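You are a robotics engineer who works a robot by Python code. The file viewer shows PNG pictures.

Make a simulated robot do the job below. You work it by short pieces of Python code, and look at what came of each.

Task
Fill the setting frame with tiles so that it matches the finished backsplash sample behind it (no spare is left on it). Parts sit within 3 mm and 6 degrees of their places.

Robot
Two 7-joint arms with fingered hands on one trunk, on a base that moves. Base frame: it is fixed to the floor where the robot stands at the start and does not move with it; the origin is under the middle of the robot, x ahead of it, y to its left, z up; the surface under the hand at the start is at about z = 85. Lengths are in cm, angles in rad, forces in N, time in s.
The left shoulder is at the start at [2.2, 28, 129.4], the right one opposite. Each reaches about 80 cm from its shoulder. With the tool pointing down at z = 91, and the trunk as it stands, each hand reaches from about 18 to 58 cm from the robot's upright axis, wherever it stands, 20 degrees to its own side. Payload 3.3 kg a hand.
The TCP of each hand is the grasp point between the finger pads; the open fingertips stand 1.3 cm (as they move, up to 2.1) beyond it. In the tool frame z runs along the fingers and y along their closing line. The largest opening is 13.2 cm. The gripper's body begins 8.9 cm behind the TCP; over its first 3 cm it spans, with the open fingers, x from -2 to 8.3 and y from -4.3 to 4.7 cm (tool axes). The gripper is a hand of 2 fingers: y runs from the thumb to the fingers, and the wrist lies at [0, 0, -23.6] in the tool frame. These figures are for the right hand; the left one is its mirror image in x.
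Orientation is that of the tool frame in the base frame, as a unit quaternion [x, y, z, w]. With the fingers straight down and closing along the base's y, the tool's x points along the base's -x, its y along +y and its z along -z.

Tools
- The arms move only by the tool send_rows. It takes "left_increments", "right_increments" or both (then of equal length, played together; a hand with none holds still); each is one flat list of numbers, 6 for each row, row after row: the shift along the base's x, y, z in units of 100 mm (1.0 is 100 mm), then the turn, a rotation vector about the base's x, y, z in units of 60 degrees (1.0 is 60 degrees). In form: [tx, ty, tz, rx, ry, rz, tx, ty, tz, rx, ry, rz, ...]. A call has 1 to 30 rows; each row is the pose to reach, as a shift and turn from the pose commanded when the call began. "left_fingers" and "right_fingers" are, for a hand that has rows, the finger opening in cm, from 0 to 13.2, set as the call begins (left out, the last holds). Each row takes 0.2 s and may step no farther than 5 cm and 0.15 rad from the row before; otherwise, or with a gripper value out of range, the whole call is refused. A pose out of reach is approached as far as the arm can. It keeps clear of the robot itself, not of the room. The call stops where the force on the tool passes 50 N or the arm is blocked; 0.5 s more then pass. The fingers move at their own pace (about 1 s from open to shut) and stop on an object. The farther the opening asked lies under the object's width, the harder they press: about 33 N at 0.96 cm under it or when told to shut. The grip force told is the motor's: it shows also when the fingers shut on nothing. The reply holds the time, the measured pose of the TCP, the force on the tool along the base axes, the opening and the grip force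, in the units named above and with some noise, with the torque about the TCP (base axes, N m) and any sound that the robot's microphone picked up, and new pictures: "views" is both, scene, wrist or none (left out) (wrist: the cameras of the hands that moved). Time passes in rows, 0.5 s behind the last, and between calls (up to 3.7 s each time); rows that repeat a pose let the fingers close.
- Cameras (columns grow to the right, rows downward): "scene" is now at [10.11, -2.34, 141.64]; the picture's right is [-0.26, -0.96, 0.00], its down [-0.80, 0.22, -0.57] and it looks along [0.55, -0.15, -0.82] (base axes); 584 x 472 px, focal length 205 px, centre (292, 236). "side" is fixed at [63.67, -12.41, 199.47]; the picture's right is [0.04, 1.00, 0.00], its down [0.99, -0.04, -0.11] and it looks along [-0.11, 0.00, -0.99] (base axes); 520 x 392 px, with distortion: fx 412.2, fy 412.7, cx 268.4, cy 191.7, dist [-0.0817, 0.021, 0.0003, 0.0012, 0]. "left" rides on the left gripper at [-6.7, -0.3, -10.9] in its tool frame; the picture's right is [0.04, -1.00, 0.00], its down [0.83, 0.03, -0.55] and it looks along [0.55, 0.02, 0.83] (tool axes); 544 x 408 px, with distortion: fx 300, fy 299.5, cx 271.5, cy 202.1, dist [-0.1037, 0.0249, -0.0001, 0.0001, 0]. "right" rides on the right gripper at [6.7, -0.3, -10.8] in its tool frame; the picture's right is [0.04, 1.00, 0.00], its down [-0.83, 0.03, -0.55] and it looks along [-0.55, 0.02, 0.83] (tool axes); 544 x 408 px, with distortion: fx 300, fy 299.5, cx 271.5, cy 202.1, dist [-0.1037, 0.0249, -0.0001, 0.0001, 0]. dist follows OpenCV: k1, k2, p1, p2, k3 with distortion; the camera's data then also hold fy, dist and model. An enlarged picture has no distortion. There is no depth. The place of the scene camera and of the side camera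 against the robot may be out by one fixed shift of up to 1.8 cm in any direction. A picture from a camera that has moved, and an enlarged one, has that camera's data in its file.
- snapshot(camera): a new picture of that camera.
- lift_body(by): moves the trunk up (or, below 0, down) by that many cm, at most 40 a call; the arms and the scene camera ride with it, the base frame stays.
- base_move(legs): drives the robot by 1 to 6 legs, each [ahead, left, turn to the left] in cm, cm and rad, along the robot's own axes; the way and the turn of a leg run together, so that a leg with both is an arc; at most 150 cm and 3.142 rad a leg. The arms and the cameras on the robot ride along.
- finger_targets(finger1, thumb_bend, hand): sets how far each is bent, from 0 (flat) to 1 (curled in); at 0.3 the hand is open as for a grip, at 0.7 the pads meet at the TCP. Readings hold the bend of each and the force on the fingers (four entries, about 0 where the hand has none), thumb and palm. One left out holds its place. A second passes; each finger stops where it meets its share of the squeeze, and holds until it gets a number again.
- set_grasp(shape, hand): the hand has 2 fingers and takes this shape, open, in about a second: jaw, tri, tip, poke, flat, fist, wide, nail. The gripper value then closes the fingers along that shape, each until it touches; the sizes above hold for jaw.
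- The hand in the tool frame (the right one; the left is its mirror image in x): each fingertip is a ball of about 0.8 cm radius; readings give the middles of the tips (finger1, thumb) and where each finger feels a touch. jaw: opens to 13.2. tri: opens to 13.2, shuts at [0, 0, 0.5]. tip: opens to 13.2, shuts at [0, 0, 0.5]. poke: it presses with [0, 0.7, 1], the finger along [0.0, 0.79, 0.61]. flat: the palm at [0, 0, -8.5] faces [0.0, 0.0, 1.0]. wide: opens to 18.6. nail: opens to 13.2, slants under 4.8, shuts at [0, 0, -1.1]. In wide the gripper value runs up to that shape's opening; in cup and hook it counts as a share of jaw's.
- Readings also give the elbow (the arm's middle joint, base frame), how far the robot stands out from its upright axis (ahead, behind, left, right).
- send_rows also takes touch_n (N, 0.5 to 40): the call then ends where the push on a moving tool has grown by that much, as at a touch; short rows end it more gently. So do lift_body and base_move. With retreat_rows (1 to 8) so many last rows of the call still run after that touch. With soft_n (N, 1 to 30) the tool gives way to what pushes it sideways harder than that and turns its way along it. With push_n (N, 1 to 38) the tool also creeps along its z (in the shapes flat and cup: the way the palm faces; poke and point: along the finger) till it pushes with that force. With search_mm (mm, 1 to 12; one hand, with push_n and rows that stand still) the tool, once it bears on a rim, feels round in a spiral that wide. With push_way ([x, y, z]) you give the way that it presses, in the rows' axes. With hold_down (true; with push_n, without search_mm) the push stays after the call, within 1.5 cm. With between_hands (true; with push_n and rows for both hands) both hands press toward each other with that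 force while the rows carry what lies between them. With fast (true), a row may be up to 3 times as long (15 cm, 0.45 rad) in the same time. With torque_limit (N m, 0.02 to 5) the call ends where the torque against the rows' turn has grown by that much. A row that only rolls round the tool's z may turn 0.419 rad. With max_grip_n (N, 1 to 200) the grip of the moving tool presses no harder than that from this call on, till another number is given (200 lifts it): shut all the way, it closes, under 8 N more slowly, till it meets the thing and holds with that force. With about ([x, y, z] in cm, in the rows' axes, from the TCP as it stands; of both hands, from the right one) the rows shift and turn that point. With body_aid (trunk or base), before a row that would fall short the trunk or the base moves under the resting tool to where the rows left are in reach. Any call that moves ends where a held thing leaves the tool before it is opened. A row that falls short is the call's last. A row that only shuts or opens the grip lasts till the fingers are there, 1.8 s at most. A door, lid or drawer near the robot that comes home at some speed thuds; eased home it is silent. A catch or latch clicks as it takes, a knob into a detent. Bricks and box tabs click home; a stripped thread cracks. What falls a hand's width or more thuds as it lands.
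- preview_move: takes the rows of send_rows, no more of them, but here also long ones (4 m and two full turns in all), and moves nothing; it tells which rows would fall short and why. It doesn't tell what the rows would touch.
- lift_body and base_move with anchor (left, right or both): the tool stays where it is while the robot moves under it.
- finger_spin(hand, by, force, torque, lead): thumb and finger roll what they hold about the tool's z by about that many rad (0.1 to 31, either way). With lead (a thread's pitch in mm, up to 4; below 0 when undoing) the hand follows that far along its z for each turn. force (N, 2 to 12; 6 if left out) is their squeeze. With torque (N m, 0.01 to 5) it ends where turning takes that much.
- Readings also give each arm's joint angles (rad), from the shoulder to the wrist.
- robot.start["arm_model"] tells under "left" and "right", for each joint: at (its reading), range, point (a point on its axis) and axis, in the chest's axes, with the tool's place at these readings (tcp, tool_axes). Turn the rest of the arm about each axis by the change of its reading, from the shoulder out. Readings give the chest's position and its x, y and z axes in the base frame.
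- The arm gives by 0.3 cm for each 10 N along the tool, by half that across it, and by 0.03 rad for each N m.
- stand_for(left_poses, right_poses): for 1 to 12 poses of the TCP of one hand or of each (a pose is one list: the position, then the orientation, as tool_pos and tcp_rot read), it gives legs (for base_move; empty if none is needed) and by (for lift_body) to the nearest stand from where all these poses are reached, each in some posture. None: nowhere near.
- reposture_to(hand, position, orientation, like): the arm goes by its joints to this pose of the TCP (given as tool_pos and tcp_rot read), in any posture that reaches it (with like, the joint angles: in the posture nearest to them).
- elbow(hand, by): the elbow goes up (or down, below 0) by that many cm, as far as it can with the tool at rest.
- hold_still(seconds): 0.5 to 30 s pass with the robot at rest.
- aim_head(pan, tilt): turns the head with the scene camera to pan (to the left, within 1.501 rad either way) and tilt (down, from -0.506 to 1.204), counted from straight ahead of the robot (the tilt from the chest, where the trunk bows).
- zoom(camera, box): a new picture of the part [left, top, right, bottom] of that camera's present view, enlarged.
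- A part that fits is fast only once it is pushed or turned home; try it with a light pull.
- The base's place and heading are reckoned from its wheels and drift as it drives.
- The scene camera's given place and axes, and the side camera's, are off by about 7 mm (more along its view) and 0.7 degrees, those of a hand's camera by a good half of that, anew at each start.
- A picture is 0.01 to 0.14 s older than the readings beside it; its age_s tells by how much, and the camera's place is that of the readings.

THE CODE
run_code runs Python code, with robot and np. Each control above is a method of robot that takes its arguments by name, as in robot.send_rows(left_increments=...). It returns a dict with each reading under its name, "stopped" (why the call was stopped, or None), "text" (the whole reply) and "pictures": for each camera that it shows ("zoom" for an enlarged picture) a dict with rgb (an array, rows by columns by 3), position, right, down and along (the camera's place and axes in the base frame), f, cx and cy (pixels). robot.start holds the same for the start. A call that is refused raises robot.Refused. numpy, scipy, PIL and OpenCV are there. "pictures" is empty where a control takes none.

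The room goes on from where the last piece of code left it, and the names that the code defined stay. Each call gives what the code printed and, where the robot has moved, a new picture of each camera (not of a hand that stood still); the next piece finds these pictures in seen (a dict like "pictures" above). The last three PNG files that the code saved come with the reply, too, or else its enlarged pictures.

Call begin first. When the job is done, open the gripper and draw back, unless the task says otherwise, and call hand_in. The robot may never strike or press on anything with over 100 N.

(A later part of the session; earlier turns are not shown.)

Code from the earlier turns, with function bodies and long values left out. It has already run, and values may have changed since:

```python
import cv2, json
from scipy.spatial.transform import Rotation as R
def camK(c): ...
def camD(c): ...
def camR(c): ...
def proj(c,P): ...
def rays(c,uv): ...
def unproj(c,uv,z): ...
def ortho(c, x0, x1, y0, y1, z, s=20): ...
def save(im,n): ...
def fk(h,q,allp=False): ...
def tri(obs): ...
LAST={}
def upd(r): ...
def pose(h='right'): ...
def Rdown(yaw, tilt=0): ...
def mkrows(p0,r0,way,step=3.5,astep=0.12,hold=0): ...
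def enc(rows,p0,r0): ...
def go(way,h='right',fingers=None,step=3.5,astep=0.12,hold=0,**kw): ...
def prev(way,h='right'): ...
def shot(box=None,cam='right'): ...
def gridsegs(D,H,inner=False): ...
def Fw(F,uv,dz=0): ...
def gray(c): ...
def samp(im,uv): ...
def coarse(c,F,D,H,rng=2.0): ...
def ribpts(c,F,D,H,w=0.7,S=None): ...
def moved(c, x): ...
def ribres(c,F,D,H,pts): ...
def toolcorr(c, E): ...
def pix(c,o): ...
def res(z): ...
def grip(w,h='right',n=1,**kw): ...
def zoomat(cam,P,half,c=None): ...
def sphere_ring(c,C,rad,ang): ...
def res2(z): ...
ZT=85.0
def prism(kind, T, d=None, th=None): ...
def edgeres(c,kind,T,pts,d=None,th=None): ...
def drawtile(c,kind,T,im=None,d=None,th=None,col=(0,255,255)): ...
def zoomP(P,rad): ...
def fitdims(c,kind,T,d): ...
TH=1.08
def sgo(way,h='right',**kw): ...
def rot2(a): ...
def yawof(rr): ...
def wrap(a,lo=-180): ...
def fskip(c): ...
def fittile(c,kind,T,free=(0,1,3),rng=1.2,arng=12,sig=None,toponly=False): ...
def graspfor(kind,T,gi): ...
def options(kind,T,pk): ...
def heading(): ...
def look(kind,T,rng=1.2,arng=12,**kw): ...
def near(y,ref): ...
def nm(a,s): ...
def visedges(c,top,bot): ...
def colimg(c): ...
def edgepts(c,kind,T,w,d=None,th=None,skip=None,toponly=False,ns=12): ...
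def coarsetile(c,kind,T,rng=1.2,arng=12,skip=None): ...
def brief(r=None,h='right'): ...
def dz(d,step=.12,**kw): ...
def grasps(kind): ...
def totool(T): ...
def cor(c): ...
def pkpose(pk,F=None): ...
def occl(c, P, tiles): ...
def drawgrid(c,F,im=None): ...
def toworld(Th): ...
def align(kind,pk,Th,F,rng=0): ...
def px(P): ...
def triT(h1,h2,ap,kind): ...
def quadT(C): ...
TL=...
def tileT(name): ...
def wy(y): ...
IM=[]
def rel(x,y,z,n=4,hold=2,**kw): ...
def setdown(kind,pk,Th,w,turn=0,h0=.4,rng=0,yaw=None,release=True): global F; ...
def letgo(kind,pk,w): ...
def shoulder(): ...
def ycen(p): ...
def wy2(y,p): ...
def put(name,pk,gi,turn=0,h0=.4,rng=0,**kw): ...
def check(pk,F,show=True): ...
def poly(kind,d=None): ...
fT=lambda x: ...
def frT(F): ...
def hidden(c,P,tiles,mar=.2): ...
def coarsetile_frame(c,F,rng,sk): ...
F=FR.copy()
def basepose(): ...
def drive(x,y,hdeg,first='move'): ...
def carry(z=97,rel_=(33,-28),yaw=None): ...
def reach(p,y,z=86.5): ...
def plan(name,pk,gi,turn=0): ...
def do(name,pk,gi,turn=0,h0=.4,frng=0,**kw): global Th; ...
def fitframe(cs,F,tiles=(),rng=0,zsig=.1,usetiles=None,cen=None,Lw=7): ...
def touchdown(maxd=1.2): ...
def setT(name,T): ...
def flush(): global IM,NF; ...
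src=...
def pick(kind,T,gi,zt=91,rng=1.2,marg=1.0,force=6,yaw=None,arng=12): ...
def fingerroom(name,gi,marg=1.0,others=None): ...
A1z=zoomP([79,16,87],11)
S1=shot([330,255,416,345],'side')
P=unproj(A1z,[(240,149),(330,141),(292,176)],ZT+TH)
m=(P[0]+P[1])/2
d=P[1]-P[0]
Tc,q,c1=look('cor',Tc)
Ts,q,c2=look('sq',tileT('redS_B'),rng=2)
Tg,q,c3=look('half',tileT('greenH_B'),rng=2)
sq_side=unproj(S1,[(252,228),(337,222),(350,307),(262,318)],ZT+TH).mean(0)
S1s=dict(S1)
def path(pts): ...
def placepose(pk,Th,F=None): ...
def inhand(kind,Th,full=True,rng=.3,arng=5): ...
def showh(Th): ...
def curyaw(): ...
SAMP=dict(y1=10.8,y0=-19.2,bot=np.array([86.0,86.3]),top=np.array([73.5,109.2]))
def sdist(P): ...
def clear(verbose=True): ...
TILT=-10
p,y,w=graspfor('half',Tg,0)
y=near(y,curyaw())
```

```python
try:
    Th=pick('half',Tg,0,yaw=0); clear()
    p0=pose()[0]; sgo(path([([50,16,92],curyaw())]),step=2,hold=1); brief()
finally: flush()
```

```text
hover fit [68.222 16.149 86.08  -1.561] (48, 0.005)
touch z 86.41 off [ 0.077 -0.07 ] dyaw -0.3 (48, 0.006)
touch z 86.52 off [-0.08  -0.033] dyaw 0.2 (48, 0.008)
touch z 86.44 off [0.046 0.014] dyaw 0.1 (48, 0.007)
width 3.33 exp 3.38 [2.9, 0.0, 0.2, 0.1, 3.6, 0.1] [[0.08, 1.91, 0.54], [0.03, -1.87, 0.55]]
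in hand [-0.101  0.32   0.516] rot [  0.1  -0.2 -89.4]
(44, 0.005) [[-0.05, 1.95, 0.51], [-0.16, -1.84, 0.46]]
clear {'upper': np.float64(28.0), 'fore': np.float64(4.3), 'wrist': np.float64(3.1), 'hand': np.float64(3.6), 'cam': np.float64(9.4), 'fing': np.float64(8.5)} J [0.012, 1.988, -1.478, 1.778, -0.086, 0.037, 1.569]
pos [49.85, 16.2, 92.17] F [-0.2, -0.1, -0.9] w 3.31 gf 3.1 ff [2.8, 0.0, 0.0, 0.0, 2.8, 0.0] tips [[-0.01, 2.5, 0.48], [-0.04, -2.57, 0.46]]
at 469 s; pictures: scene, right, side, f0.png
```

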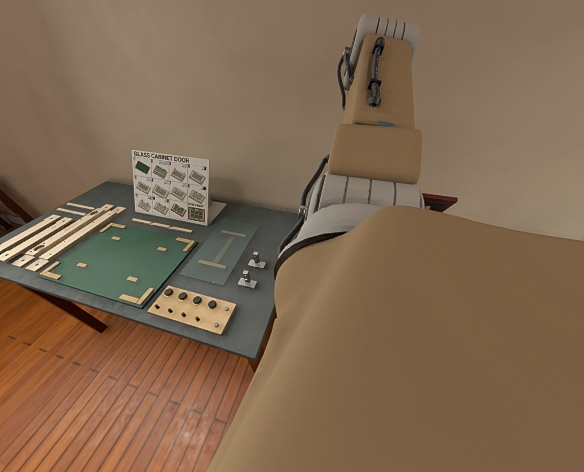

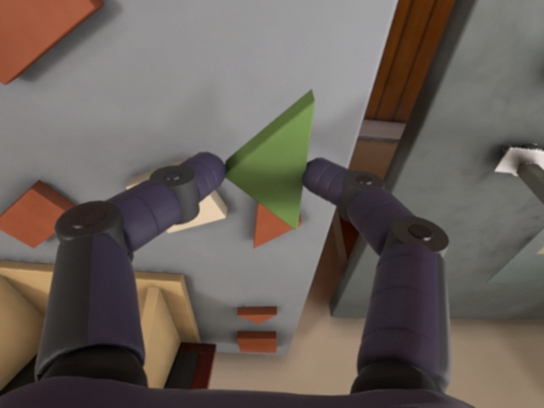

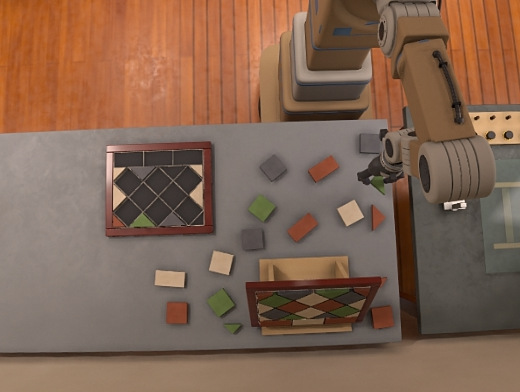

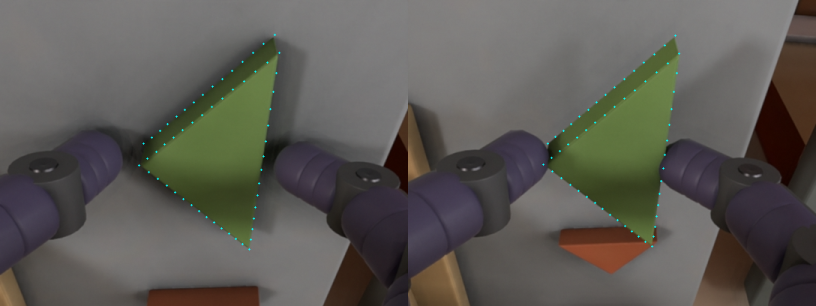

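```python
drive(2,-8,45); brief(); print(curyaw())
T,q,c,Th2=inhand('half',Th); showh(Th2); print(q)
cs=[cor(shot()),cor(shot([100,0,444,258]))]
Fv,q=fitframe(cs,F,[('half',T)],rng=2.4); print(Fv,q); save(drawgrid(cs[0],Fv,drawtile(cs[0],'half',toworld(Th))),'a.png')
```

```text
base [2.13, -8.03, 0.798] None [39.0, 30.4, 58.0, 61.7]
pos [41.46, -39.53, 92.13] F [-0.8, -0.1, -0.5] w 3.3 gf 2.6 ff [2.9, 0.0, 0.0, 0.0, 2.7, 0.0] tips [[-0.01, 2.5, 0.48], [-0.04, -2.57, 0.46]] 
-42.62388917538878
in hand [-0.11   0.313  0.489] rot [  0.1  -0.2 -89.1]
(44, 0.008)
[ 50.453 -42.536  86.179  -0.016] ([80, 117, 0], 0.003)
at 472 s; pictures: scene, right, left, side, a.png
```

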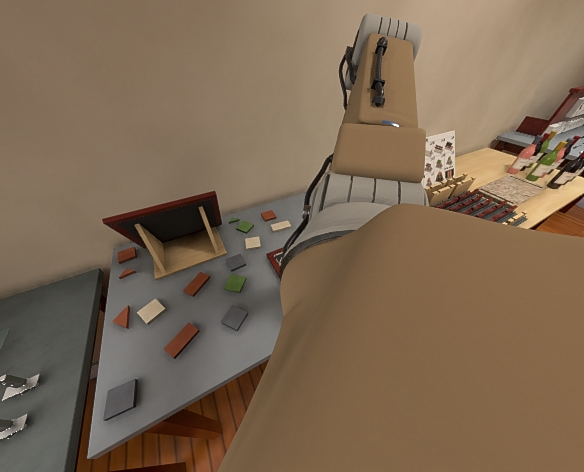

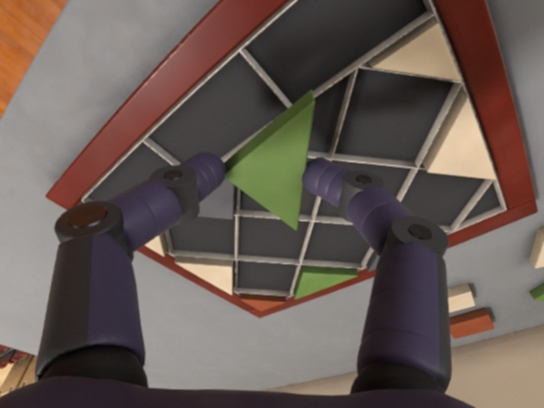

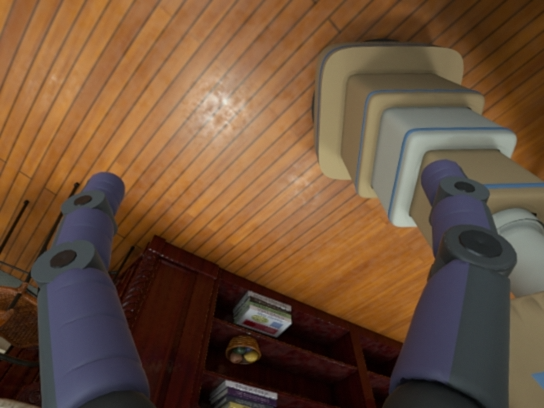

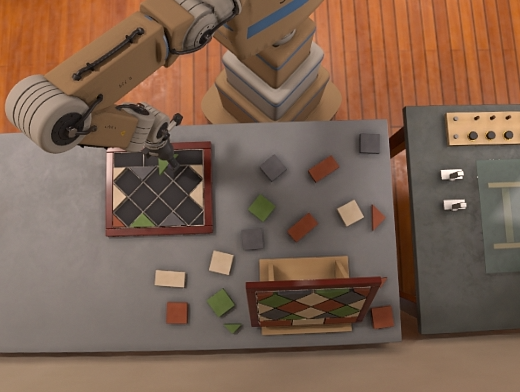

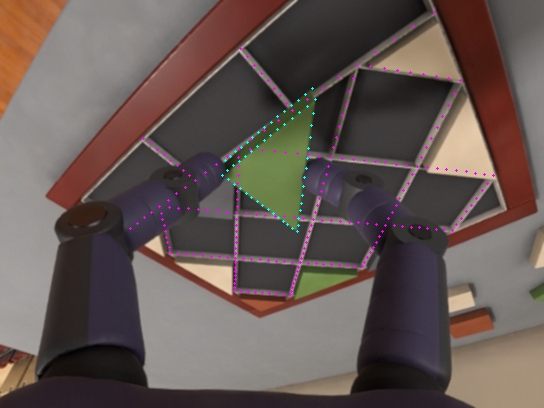

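```python
F=Fv.copy()
try: put('greenH_B','hNL',0)
finally: flush()
```

```text
align d [ 0.023 -0.055] dyaw 0.4 above 2.36 ([58, 85, 0], 0.006) F [ 50.489 -42.411  86.222  -0.011]
align d [0.135 0.035] dyaw -0.2 above 0.97 ([51, 52, 0], 0.007) F [ 50.466 -42.394  86.219  -0.01 ]
STOP stopped in row 11 (right hand): the force on the tool changed by as much as was asked; the commanded pose now lies on the row's line, as far along as the tool got
align d [-0.181  0.012] dyaw -0.1 above 0.32 ([35, 47, 0], 0.008) F [ 50.387 -42.235  86.091  -0.008]
align d [0.256 0.   ] dyaw 0.4 above 0.65 ([48, 48, 0], 0.009) F [ 50.497 -42.379  86.17   -0.01 ]
STOP stopped in row 13 (right hand): the force on the tool changed by as much as was asked; the commanded pose now lies on the row's line, as far along as the tool got
align d [-0.026 -0.021] dyaw -0.0 above 0.31 ([37, 47, 0], 0.007) F [ 50.375 -42.334  86.105  -0.007]
pos [44.14, -38.29, 87.77] F [-0.3, 0.8, 1.0] w 3.38 gf 3.4 ff [3.5, 0.0, 0.0, 0.1, 3.0, 0.0] tips [[-0.01, 2.5, 0.48], [-0.02, -2.47, 0.5]] 
check hNL d [0.093 0.036] yaw -0.1 (36, 0.003) ([57, 93, 0], 0.005)
at 491 s; pictures: scene, right, side, f1.png
```

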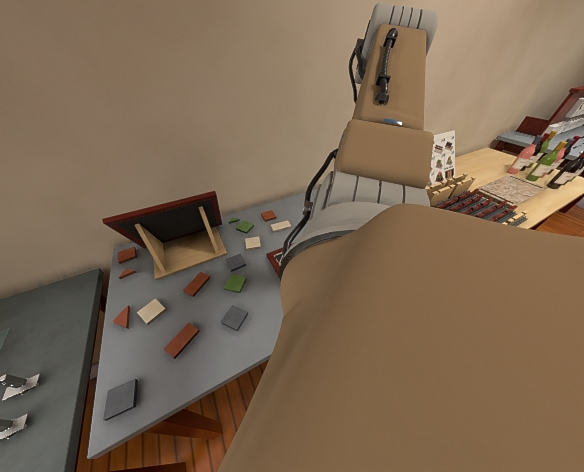

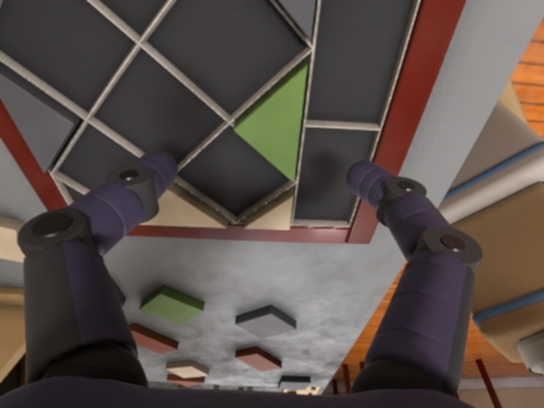

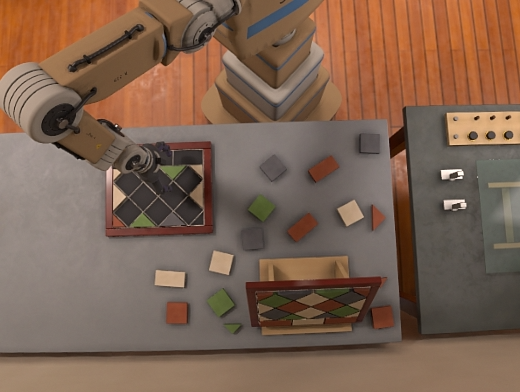

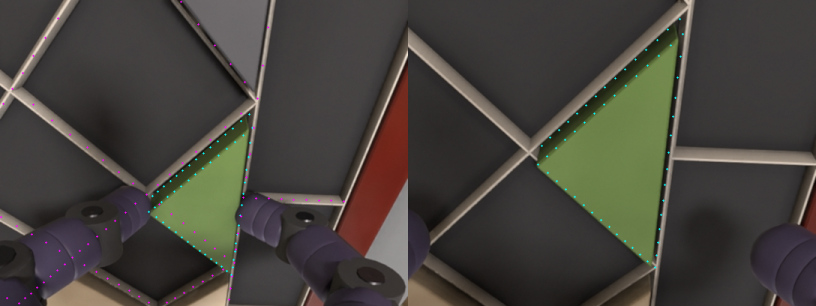

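```python
TILT=0
carry(z=99,rel_=(5,-52),yaw=85)
drive(-0.5,20,90,first='turn')
print(pose()[0],curyaw(),LAST['right_joint angles'])
sgo([([56,20,103],Rdown(180,10))],hold=1,fingers=9)
r=upd(robot.lift_body(by=-10)); print(r['stopped'],pose()[0],shoulder(),r['chest axes'],r['stands out'])
sgo([([66,19,96],Rdown(183,35))],hold=3); clear()
Tc,q,c1=look('cor',Tc,rng=2); print('corner',Tc,q)
Ts,q,c2=look('sq',Ts,rng=2); print('square',Ts,q)
save(np.hstack([drawtile(c1,'cor',Tc)[:408],drawtile(c2,'sq',Ts)[:408]]),'a.png')
```

```text
base [-0.23, 20.28, 1.562] None [38.8, 30.2, 58.1, 61.0]
[51.62 24.27 98.92] 174.1553000116817 [0.098, 2.4, -1.429, 2.433, -0.185, -0.023, -1.37]
None [56.   20.04 93.23] [ 27.714  21.902 119.996] [[0.0111, 0.9996, -0.0255], [-0.9999, 0.0111, 0.0002], [0.0005, 0.0255, 0.9997]] [38.9, 30.2, 58.4, 63.0]
clear {'upper': np.float64(35.2), 'fore': np.float64(16.0), 'wrist': np.float64(12.7), 'hand': np.float64(10.2), 'cam': np.float64(8.2), 'fing': np.float64(10.3)} J [0.061, 2.505, -1.843, 2.407, 0.305, -0.483, -1.88]
corner [76.566 16.714 86.08   0.127] (48, 0.01)
Traceback (most recent call last):
  File "code19", line 60, in fittile
    s=least_squares(f,T[free],loss='soft_l1',f_scale=.02); T[free]=s.x
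  File "code19", line 58, in f
    U=T.copy(); U[free]=x; rr=edgeres(c,kind,U,pts)
                              ~~~~~~~^^^^^^^^^^^^^^
  File "code15", line 54, in edgeres
    return (rays(c,pts[:,3:])*N).sum(1)*np.linalg.norm((A+B)/2,axis=1)
            ~~~~^^^^^^^^^^^^^
  File "code2", line 25, in rays
    n=cv2.undistortPointsIter(uv,camK(c),camD(c),None,None,(3,50,1e-9)).reshape(-1,2)
      ~~~~~~~~~~~~~~~~~~~~~~~^^^^^^^^^^^^^^^^^^^^^^^^^^^^^^^^^^^^^^^^^^
cv2.error: OpenCV(4.12.0) /io/opencv/modules/calib3d/src/undistort.dispatch.cpp:347: error: (-215:Assertion failed) CV_IS_MAT(_src) && CV_IS_MAT(_dst) && (_src->rows == 1 || _src->cols == 1) && (_dst->rows == 1 || _dst->cols == 1) && _src->cols + _src->rows - 1 == _dst->rows + _dst->cols - 1 && (CV_MAT_TYPE(_src->type) == CV_32FC2 || CV_MAT_TYPE(_src->type) == CV_64FC2) && (CV_MAT_TYPE(_dst->type) == CV_32FC2 || CV_MAT_TYPE(_dst->type) == CV_64FC2) in function 'cvUndistortPointsInternal'
at 503 s; pictures: scene, right, left, side, 823_zoom.png, 825_zoom.png
```

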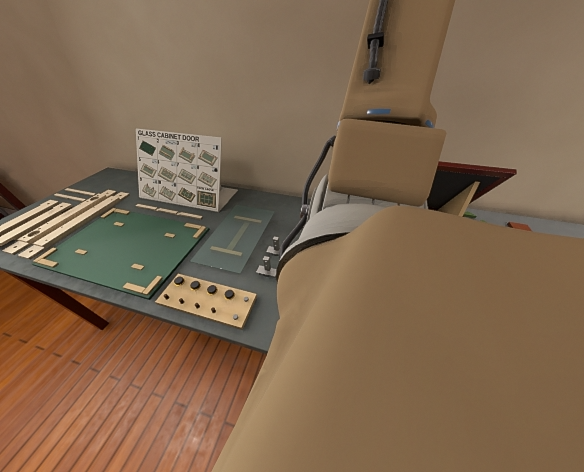

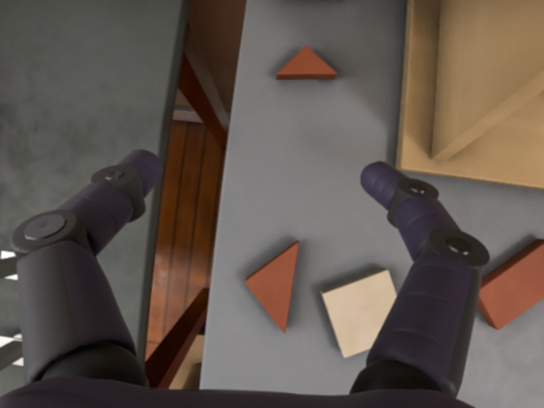

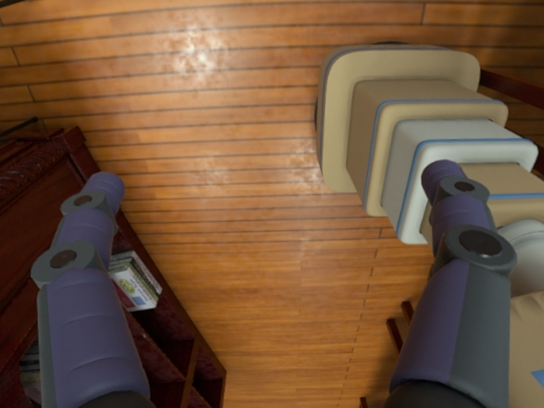

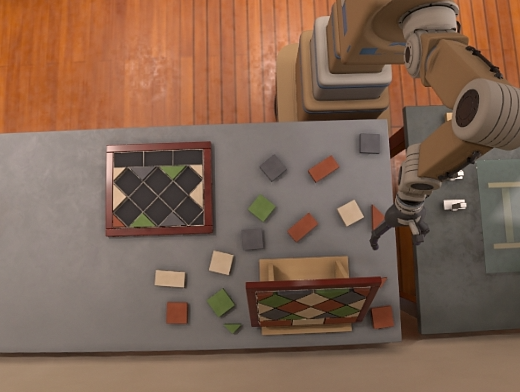

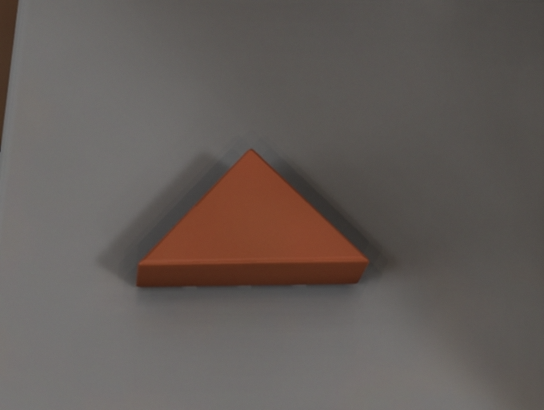

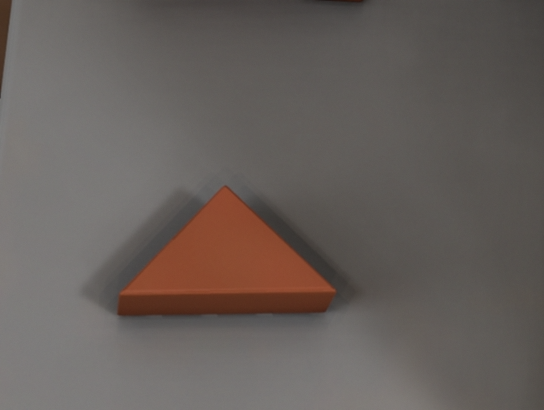

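```python
SAMP['y1']=11.2
RD=Rdown(183,35)
def ballgo(b,RD,**kw): return sgo([(np.array(b,float)-RD.apply([0,0,.5]),RD)],**kw)
def ball(): return pose()[0]+pose()[1].apply([0,0,.5])
for b in ([72,18,92],[76,17.5,90.5],[79.6,17.1,89]):
    ballgo(b,RD,fingers=1.3,hold=2,step=2)
    if clear()<2: raise RuntimeError('tight')
Tc,q,c1=look('cor',Tc,rng=.6); print('corner',Tc,q)
Ts,q,c2=look('sq',Ts+[-.2,.4,0,0],rng=1); print('square',Ts,q,ball())
```

```text
clear {'upper': np.float64(30.3), 'fore': np.float64(9.5), 'wrist': np.float64(7.0), 'hand': np.float64(6.4), 'cam': np.float64(4.7), 'fing': np.float64(7.2)} J [0.087, 2.318, -1.843, 2.143, 0.281, -0.421, -1.808]
clear {'upper': np.float64(27.5), 'fore': np.float64(5.6), 'wrist': np.float64(4.2), 'hand': np.float64(4.2), 'cam': np.float64(3.9), 'fing': np.float64(4.7)} J [0.096, 2.218, -1.833, 1.953, 0.255, -0.335, -1.756]
clear {'upper': np.float64(24.5), 'fore': np.float64(1.9), 'wrist': np.float64(1.7), 'hand': np.float64(1.9), 'cam': np.float64(3.1), 'fing': np.float64(1.9)} J [0.113, 2.117, -1.854, 1.749, 0.251, -0.234, -1.714]
Traceback (most recent call last):
  File "code58", line 8, in <module>
    if clear()<2: raise RuntimeError('tight')
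                  ^^^^^^^^^^^^^^^^^^^^^^^^^^^
RuntimeError: tight
at 507 s; pictures: scene, right, side
```

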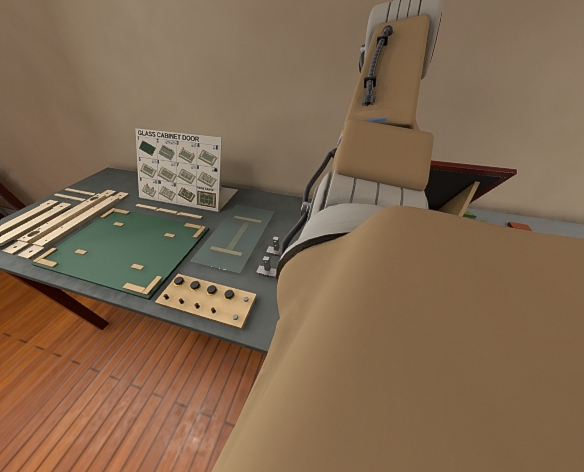

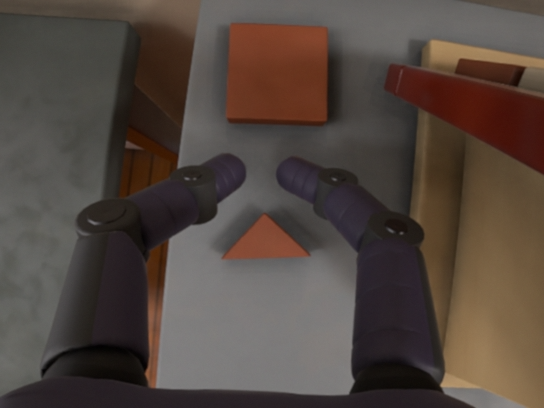

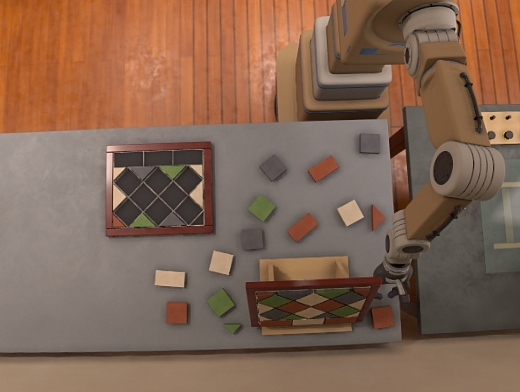

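```python
RD=Rdown(174,35)
ballgo([79.6,17.1,89],RD,hold=2); clear()
Tc,q,c1=look('cor',Tc,rng=.6); print('corner',Tc,q)
Ts,q,c2=look('sq',Ts+[-.2,.4,0,0],rng=1); print('square',Ts,q,ball())
a=shot([345,225,445,300],'side'); save(a['rgb'],'a.png')
```

```text
clear {'upper': np.float64(25.3), 'fore': np.float64(3.5), 'wrist': np.float64(3.1), 'hand': np.float64(2.8), 'cam': np.float64(3.5), 'fing': np.float64(2.8)} J [0.084, 2.138, -1.719, 1.777, 0.047, -0.248, -1.529]
corner [76.692 16.773 86.08   0.128] (36, 0.018)
square [85.893 16.903 86.08  -3.078] (60, 0.016) [79.604 17.099 88.98 ]
at 508 s; pictures: scene, right, side, a.png
```

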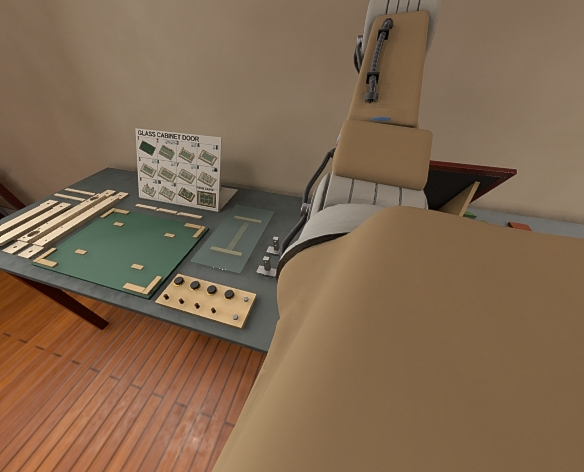

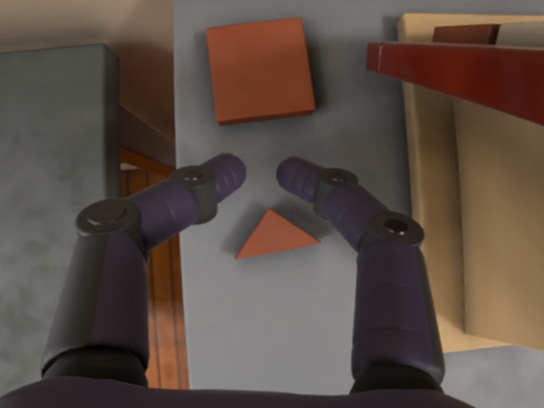

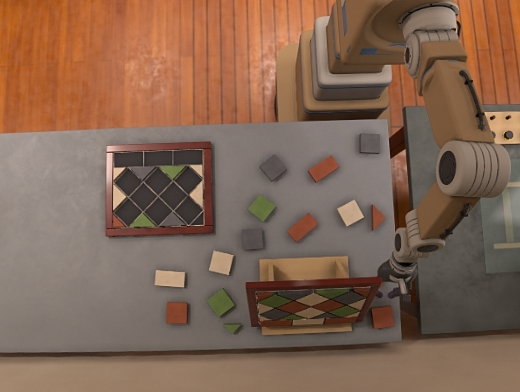

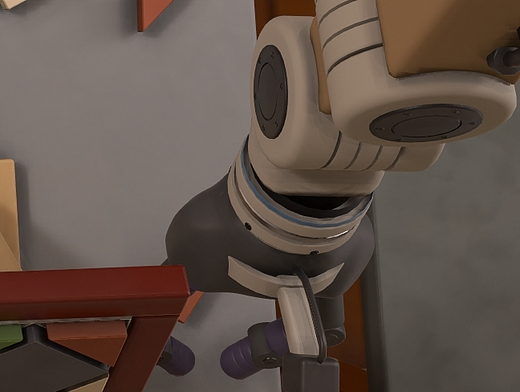

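```python
ballgo([79.5,17.0,86.9],RD,hold=1,step=.6)
r=touchdown(1.6); print(bool(r['stopped']),ball(),r.get('right_touch')); clear()
rel(0,0,.15,n=1,hold=1)
r=rel(-5,0,0,n=10,hold=1,touch_n=6); print(r['stopped'],ball()); a=cor(shot())
r=rel(-6.8,0.2,0,n=12,hold=1,touch_n=6); print(r['stopped'],ball()); b=cor(shot())
rel(.8,0,0,n=2,hold=0); rel(0,0,4,n=4)
save(np.hstack([a['rgb'],b['rgb']]),'a.png')
```

```text
True [79.435 16.978 86.13 ] None
clear {'upper': np.float64(22.8), 'fore': np.float64(3.9), 'wrist': np.float64(4.0), 'hand': np.float64(3.6), 'cam': np.float64(3.5), 'fing': np.float64(4.2)} J [0.084, 2.047, -1.726, 1.735, 0.051, -0.298, -1.532]
None [74.345 16.928 86.09 ]
None [67.645 17.278 86.24 ]
at 521 s; pictures: scene, right, side, a.png
```

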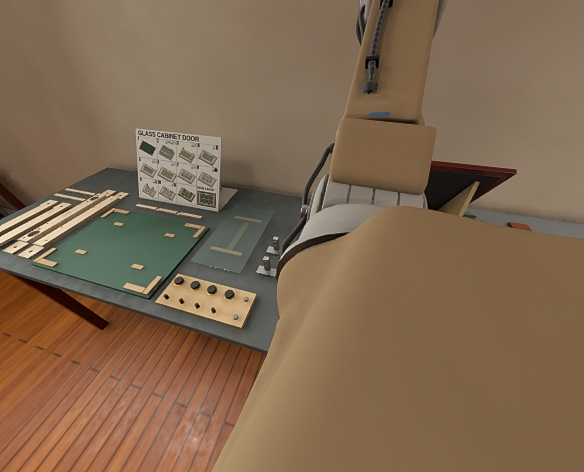

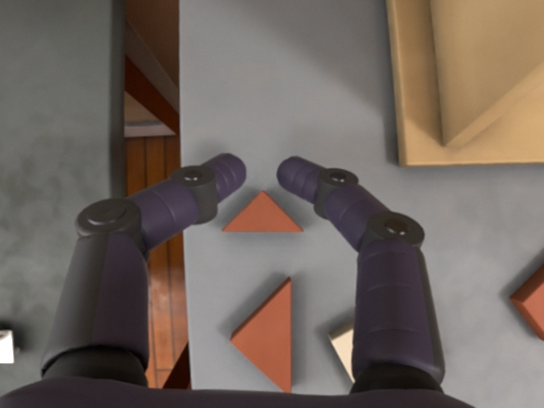

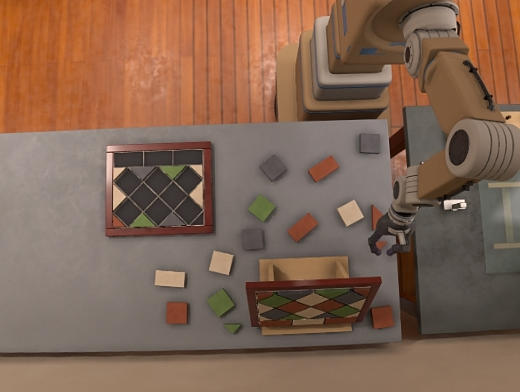

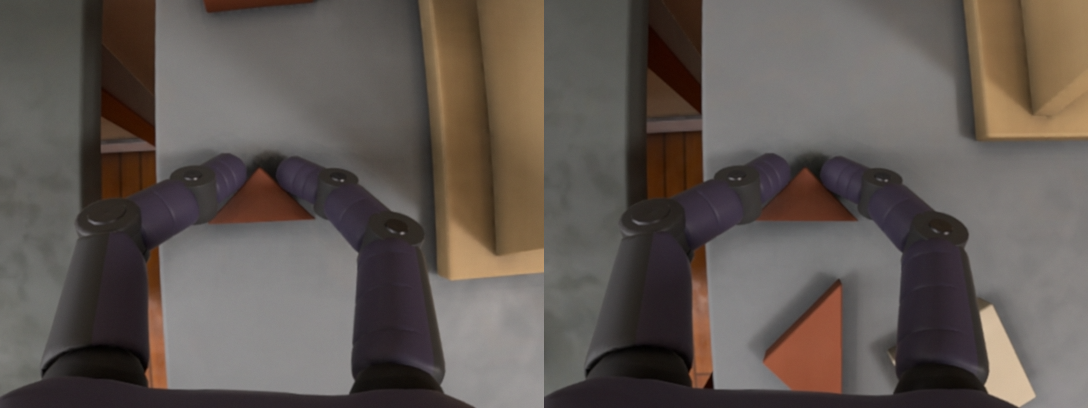

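```python
Tc,q,c1=look('cor',np.array([66.2,17.2,ZT+TH,-.05]),rng=1.2); print('corner',Tc,q)
Tr=np.array([59,17.8,ZT+TH,np.pi/2]); Tr,q,c2=look('half',Tr,rng=1.5); print('red half',Tr,q)
p,y,w=graspfor('cor',Tc,0); a=Rdown(y).apply([0,1,0])[:2]
for off in(.8,1.1):
    f=p+a*((w+.9)/2+off); print(f,-cv2.pointPolygonTest(prism('half',Tr)[0][:,:2].astype(np.float32),(float(f[0]),float(f[1])),True)-.8)
sgo([([62,18.5,92],Rdown(170,10)),([63,18.5,92],Rdown(y,0))],hold=1,fingers=5.9); clear()
sgo([([*p,91],Rdown(y,0))],hold=1); clear()
```

```text
corner [66.667 17.527 86.08  -0.055] (36, 0.021)
red half [59.237 17.74  86.08   1.519] (46, 0.011)
[64.406 17.651] 1.4555798903283768
[64.106 17.667] 1.244157167096832
clear {'upper': np.float64(32.0), 'fore': np.float64(7.6), 'wrist': np.float64(6.4), 'hand': np.float64(6.8), 'cam': np.float64(8.1), 'fing': np.float64(10.1)} J [0.209, 2.407, -1.688, 1.979, -0.119, 0.407, -0.091]
clear {'upper': np.float64(28.9), 'fore': np.float64(3.8), 'wrist': np.float64(2.7), 'hand': np.float64(3.2), 'cam': np.float64(4.9), 'fing': np.float64(7.4)} J [0.239, 2.302, -1.733, 1.773, -0.105, 0.518, -0.115]
at 526 s; pictures: scene, right, side, 854_zoom.png, 856_zoom.png
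```

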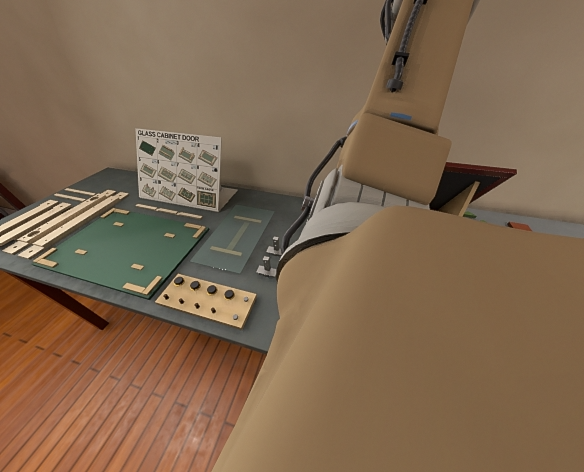

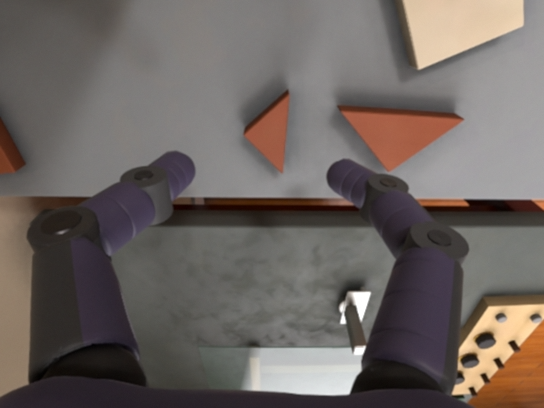

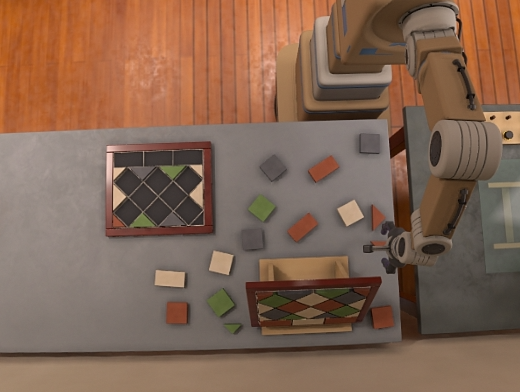

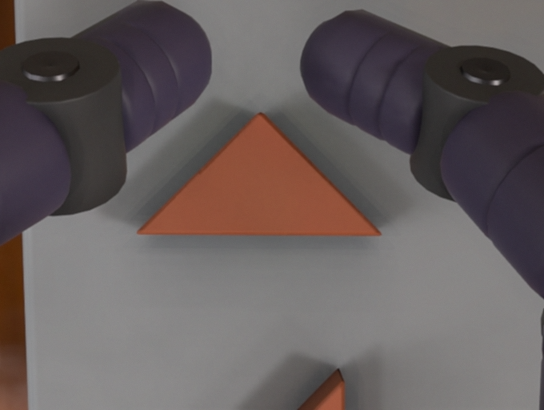

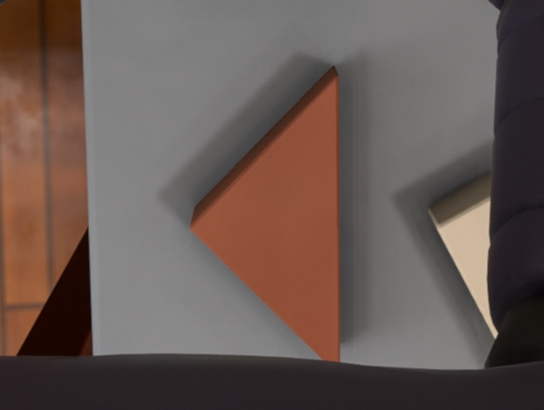

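```python
TL['redC_B']=('cor',Tc.copy()); TILT=0
def refind(kind,rng=2.4):
    global F
    T=toworld(Th); cs=[cor(shot()),cor(shot([100,0,444,258]))]
    Fv,q=fitframe(cs,F,[(kind,T)] if kind else [],rng=rng); print('refind',Fv,q); IM.append(drawgrid(cs[0],Fv))
    if q[1]>.012 or q[0][1]<30: raise RuntimeError('frame not found')
    F=Fv
try:
    Th=pick('cor',Tc,0,yaw=87,marg=.9)
    sgo(path([([54,20,92],curyaw())]),step=2,hold=1)
    drive(2,-8,45); brief()
    sgo(path([([50,-40,93],135)]),step=2,hold=3)
    refind('cor')
    put('redC_B','cFL',0)
finally: flush()
```

```text
hover fit [66.516 17.313 86.08  -0.068] (48, 0.006)
touch z 86.5 off [-0.096  0.126] dyaw 0.5 (48, 0.013)
touch z 86.4 off [ 0.029 -0.071] dyaw -0.0 (48, 0.008)
width 2.23 exp 2.16 [6.0, 0.1, 0.0, 0.0, 5.1, 0.1] [[0.04, 1.32, 0.59], [0.01, -1.22, 0.44]]
in hand [-0.118  0.205  0.451] rot [ -1.8  -1.7 -89.9]
(41, 0.011) [[-0.05, 1.31, 0.5], [-0.05, -1.2, 0.46]]
base [2.02, -8.29, 0.801] None [39.0, 30.5, 58.3, 60.4]
pos [41.16, -45.77, 91.98] F [-0.9, -0.1, 0.5] w 2.21 gf 5.5 ff [5.0, 0.1, 0.0, 0.1, 4.9, 0.0] tips [[0.0, 1.83, 0.54], [0.05, -1.83, 0.42]] 
refind [ 50.55  -41.895  86.191  -0.01 ] ([88, 68, 0], 0.004)
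align d [0.093 0.064] dyaw -0.6 above 2.25 ([40, 67, 0], 0.005) F [ 50.462 -42.008  86.271  -0.015]
align d [-0.264  0.054] dyaw 0.2 above 0.94 ([35, 64, 0], 0.005) F [ 50.319 -42.001  86.214  -0.012]
STOP stopped in row 14 (right hand): the force on the tool changed by as much as was asked; the commanded pose now lies on the row's line, as far along as the tool got
align d [ 0.245 -0.125] dyaw -0.1 above 0.28 ([34, 59, 0], 0.004) F [ 50.465 -41.952  86.318  -0.016]
align d [-0.022 -0.043] dyaw -0.1 above 0.93 ([35, 61, 0], 0.005) F [ 50.57  -42.017  86.299  -0.015]
STOP stopped in row 13 (right hand): the force on the tool changed by as much as was asked; the commanded pose now lies on the row's line, as far along as the tool got
align d [0.042 0.031] dyaw -0.1 above 0.29 ([32, 62, 0], 0.005) F [ 50.532 -41.992  86.368  -0.015]
pos [58.0, -30.79, 87.98] F [-0.5, 0.4, 1.1] w 2.16 gf 5.6 ff [5.2, 0.1, 0.0, 0.1, 6.4, 0.0] tips [[-0.01, 1.82, 0.47], [-0.03, -1.77, 0.38]] 
check cFL d [-0.036  0.106] yaw 1.2 (36, 0.025) ([42, 81, 0], 0.005)
at 564 s; pictures: scene, right, left, side, f2.png
```

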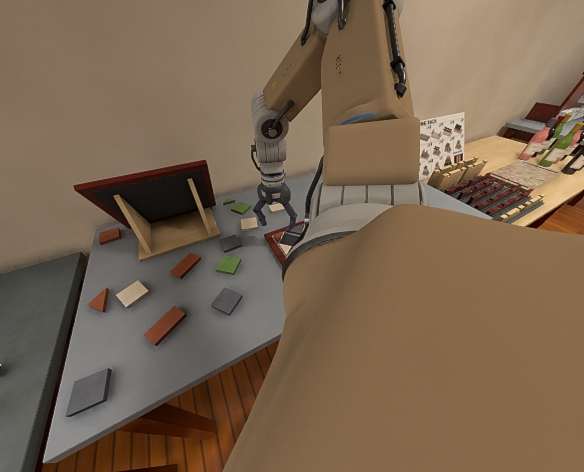

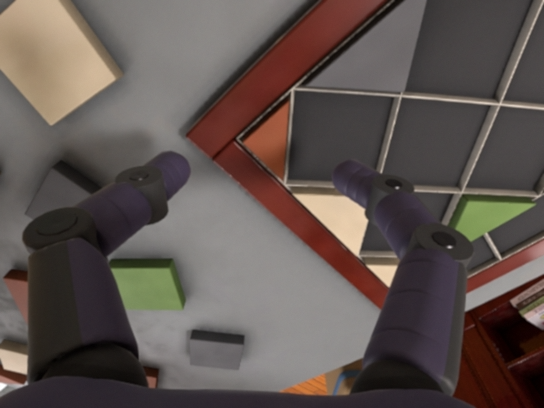

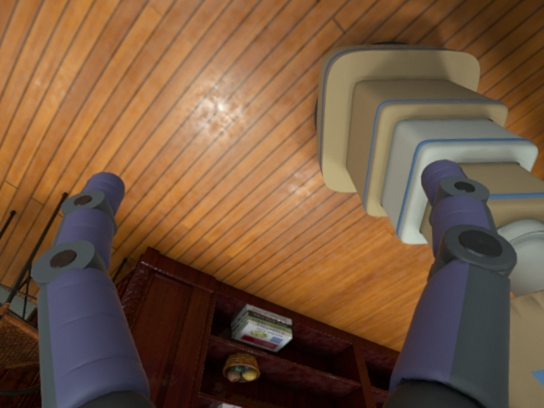

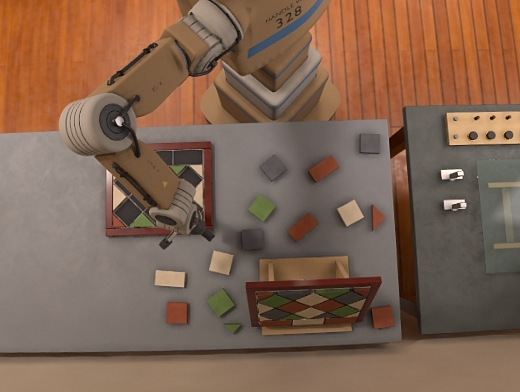

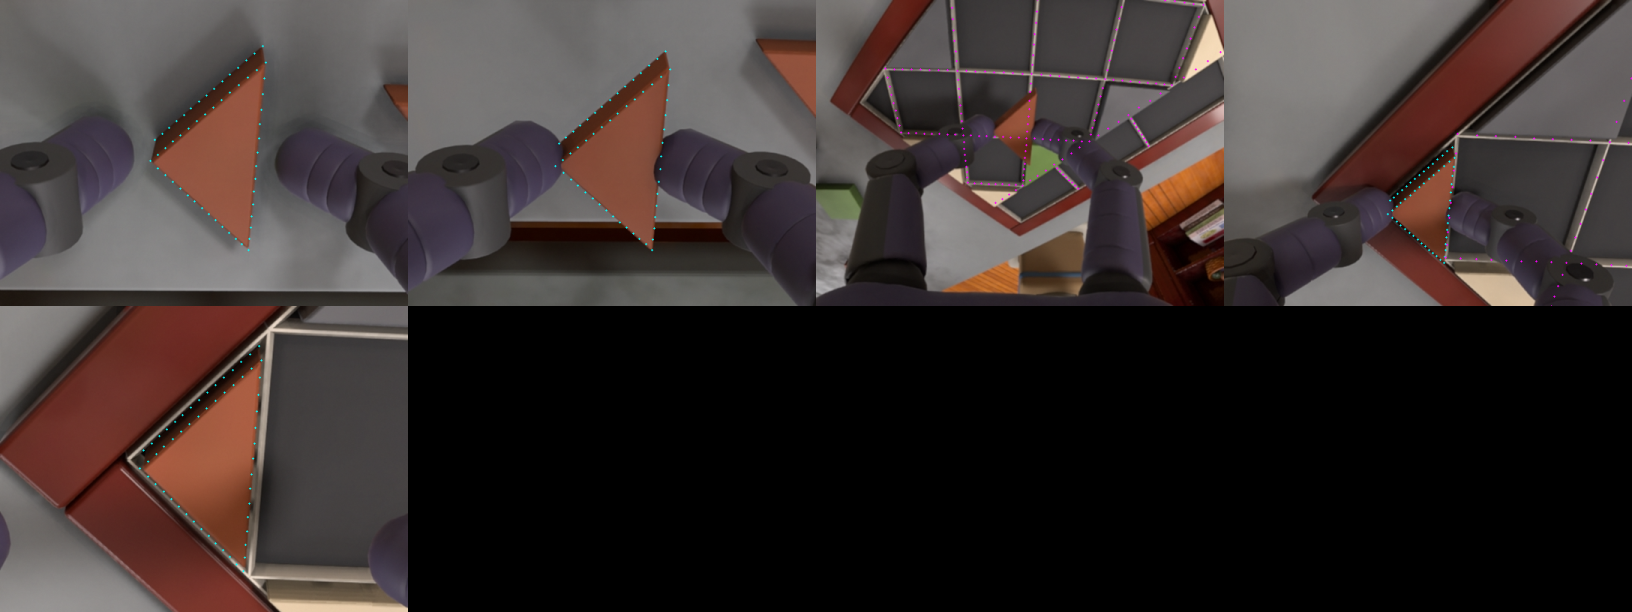

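```python
carry(z=96,rel_=(5,-53),yaw=80)
drive(0.2,20,90,first='turn')
RD=Rdown(168,40)
ballgo([68,21,93],RD,fingers=.4,hold=1); clear()
ballgo([78,21,91],RD,hold=2,step=2); clear()
Ts,q,c2=look('sq',Ts,rng=1.5); print('square',Ts,q,ball()); B1=cor(shot())
print(prev([(np.array([90,17.6,86.1])-RD.apply([0,0,.5]),RD)]))
ballgo([84,21,90],RD,hold=2,step=2); clear(); B2=cor(shot())
save(np.hstack([B1['rgb'],B2['rgb']]),'a.png')
```

```text
base [0.0, 19.98, 1.57] None [39.0, 30.0, 58.3, 62.1]
clear {'upper': np.float64(25.3), 'fore': np.float64(17.1), 'wrist': np.float64(14.5), 'hand': np.float64(12.4), 'cam': np.float64(9.8), 'fing': np.float64(12.8)} J [0.686, 2.292, -1.473, 2.381, -0.991, -0.677, -1.159]
clear {'upper': np.float64(22.1), 'fore': np.float64(9.5), 'wrist': np.float64(8.4), 'hand': np.float64(7.5), 'cam': np.float64(7.7), 'fing': np.float64(6.2)} J [0.763, 2.197, -1.614, 1.916, -0.723, -0.503, -1.566]
square [85.813 17.169 86.08  -3.072] (60, 0.01) [78.153 20.923 90.896]
every row is in reach
right fingertips at the last pose, as now bent (base frame): [[89.7, 16.7, 86.0], [90.1, 18.7, 86.0]]
clear {'upper': np.float64(19.7), 'fore': np.float64(7.1), 'wrist': np.float64(6.9), 'hand': np.float64(6.3), 'cam': np.float64(8.2), 'fing': np.float64(4.4)} J [0.791, 2.084, -1.663, 1.609, -0.637, -0.363, -1.709]
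at 576 s; pictures: scene, right, left, side, a.png
```

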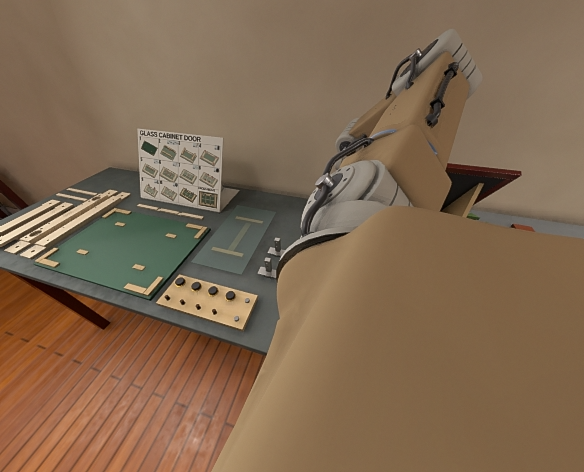

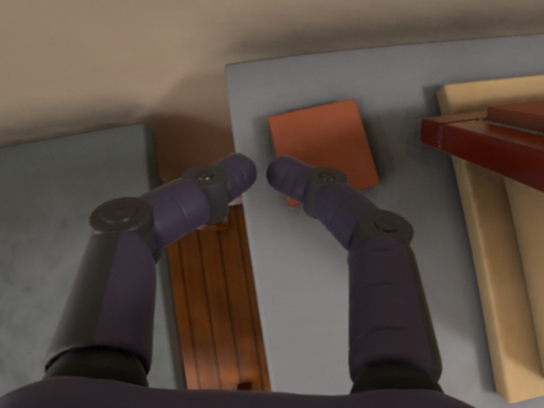

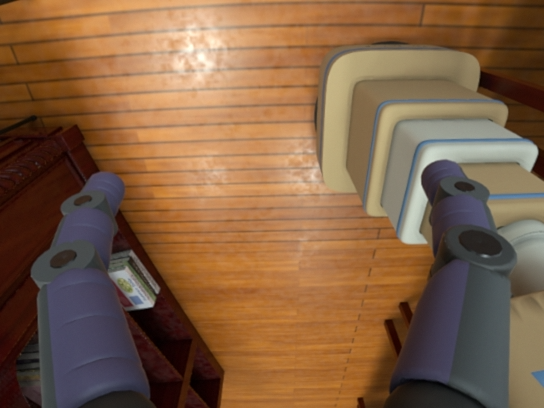

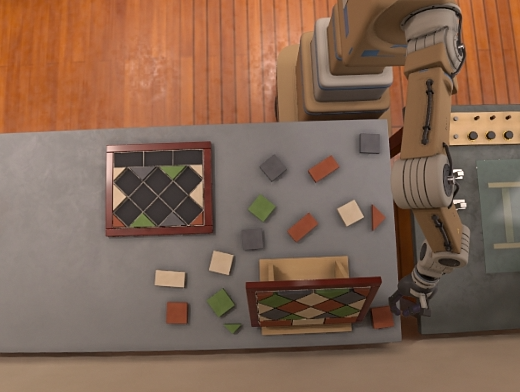

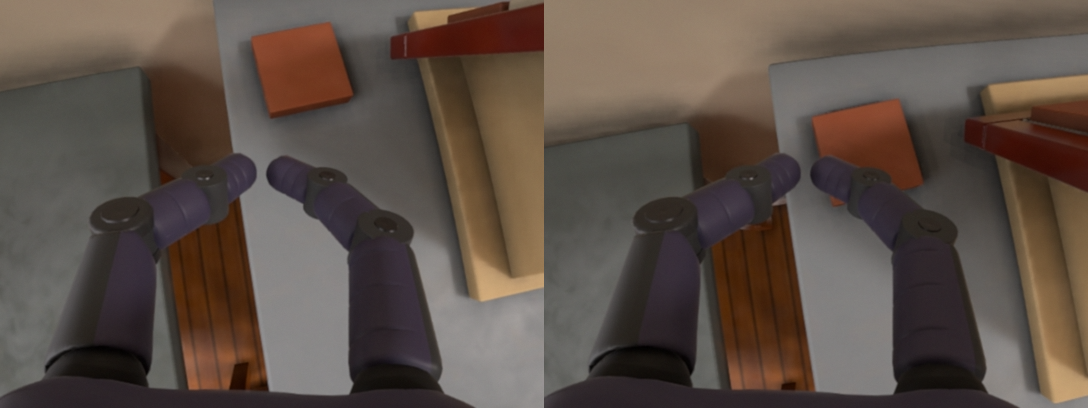

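```python
print('corner',tri([(B1,(391,37)),(B2,(421,122))]),tri([(B1,(392,58)),(B2,(421,142))]))
print('table',unproj(B2,[(226,65),(400,45),(265,380)],85)[:,:2])
SAMP['y1']=11.4
ballgo([90.0,20.5,88.8],RD,hold=1,step=1.5); clear()
ballgo([90.0,18.0,88.5],RD,hold=2,step=.8,touch_n=4); clear(); print(ball())
a=shot([345,255,445,345],'side'); save(a['rgb'],'a.png')
```

```text
corner [86.067 11.632 87.632] [85.115 11.437 86.814]
table [[92.656 21.948]
 [92.499 10.02 ]
 [72.927 22.729]]
clear {'upper': np.float64(16.9), 'fore': np.float64(6.0), 'wrist': np.float64(6.1), 'hand': np.float64(5.7), 'cam': np.float64(8.6), 'fing': np.float64(3.9)} J [0.773, 1.93, -1.735, 1.251, -0.532, -0.171, -1.792]
clear {'upper': np.float64(17.2), 'fore': np.float64(3.5), 'wrist': np.float64(3.6), 'hand': np.float64(3.3), 'cam': np.float64(6.3), 'fing': np.float64(1.7)} J [0.778, 1.955, -1.829, 1.244, -0.447, -0.12, -1.787]
[89.943 18.156 88.505]
at 579 s; pictures: scene, right, side, a.png
```

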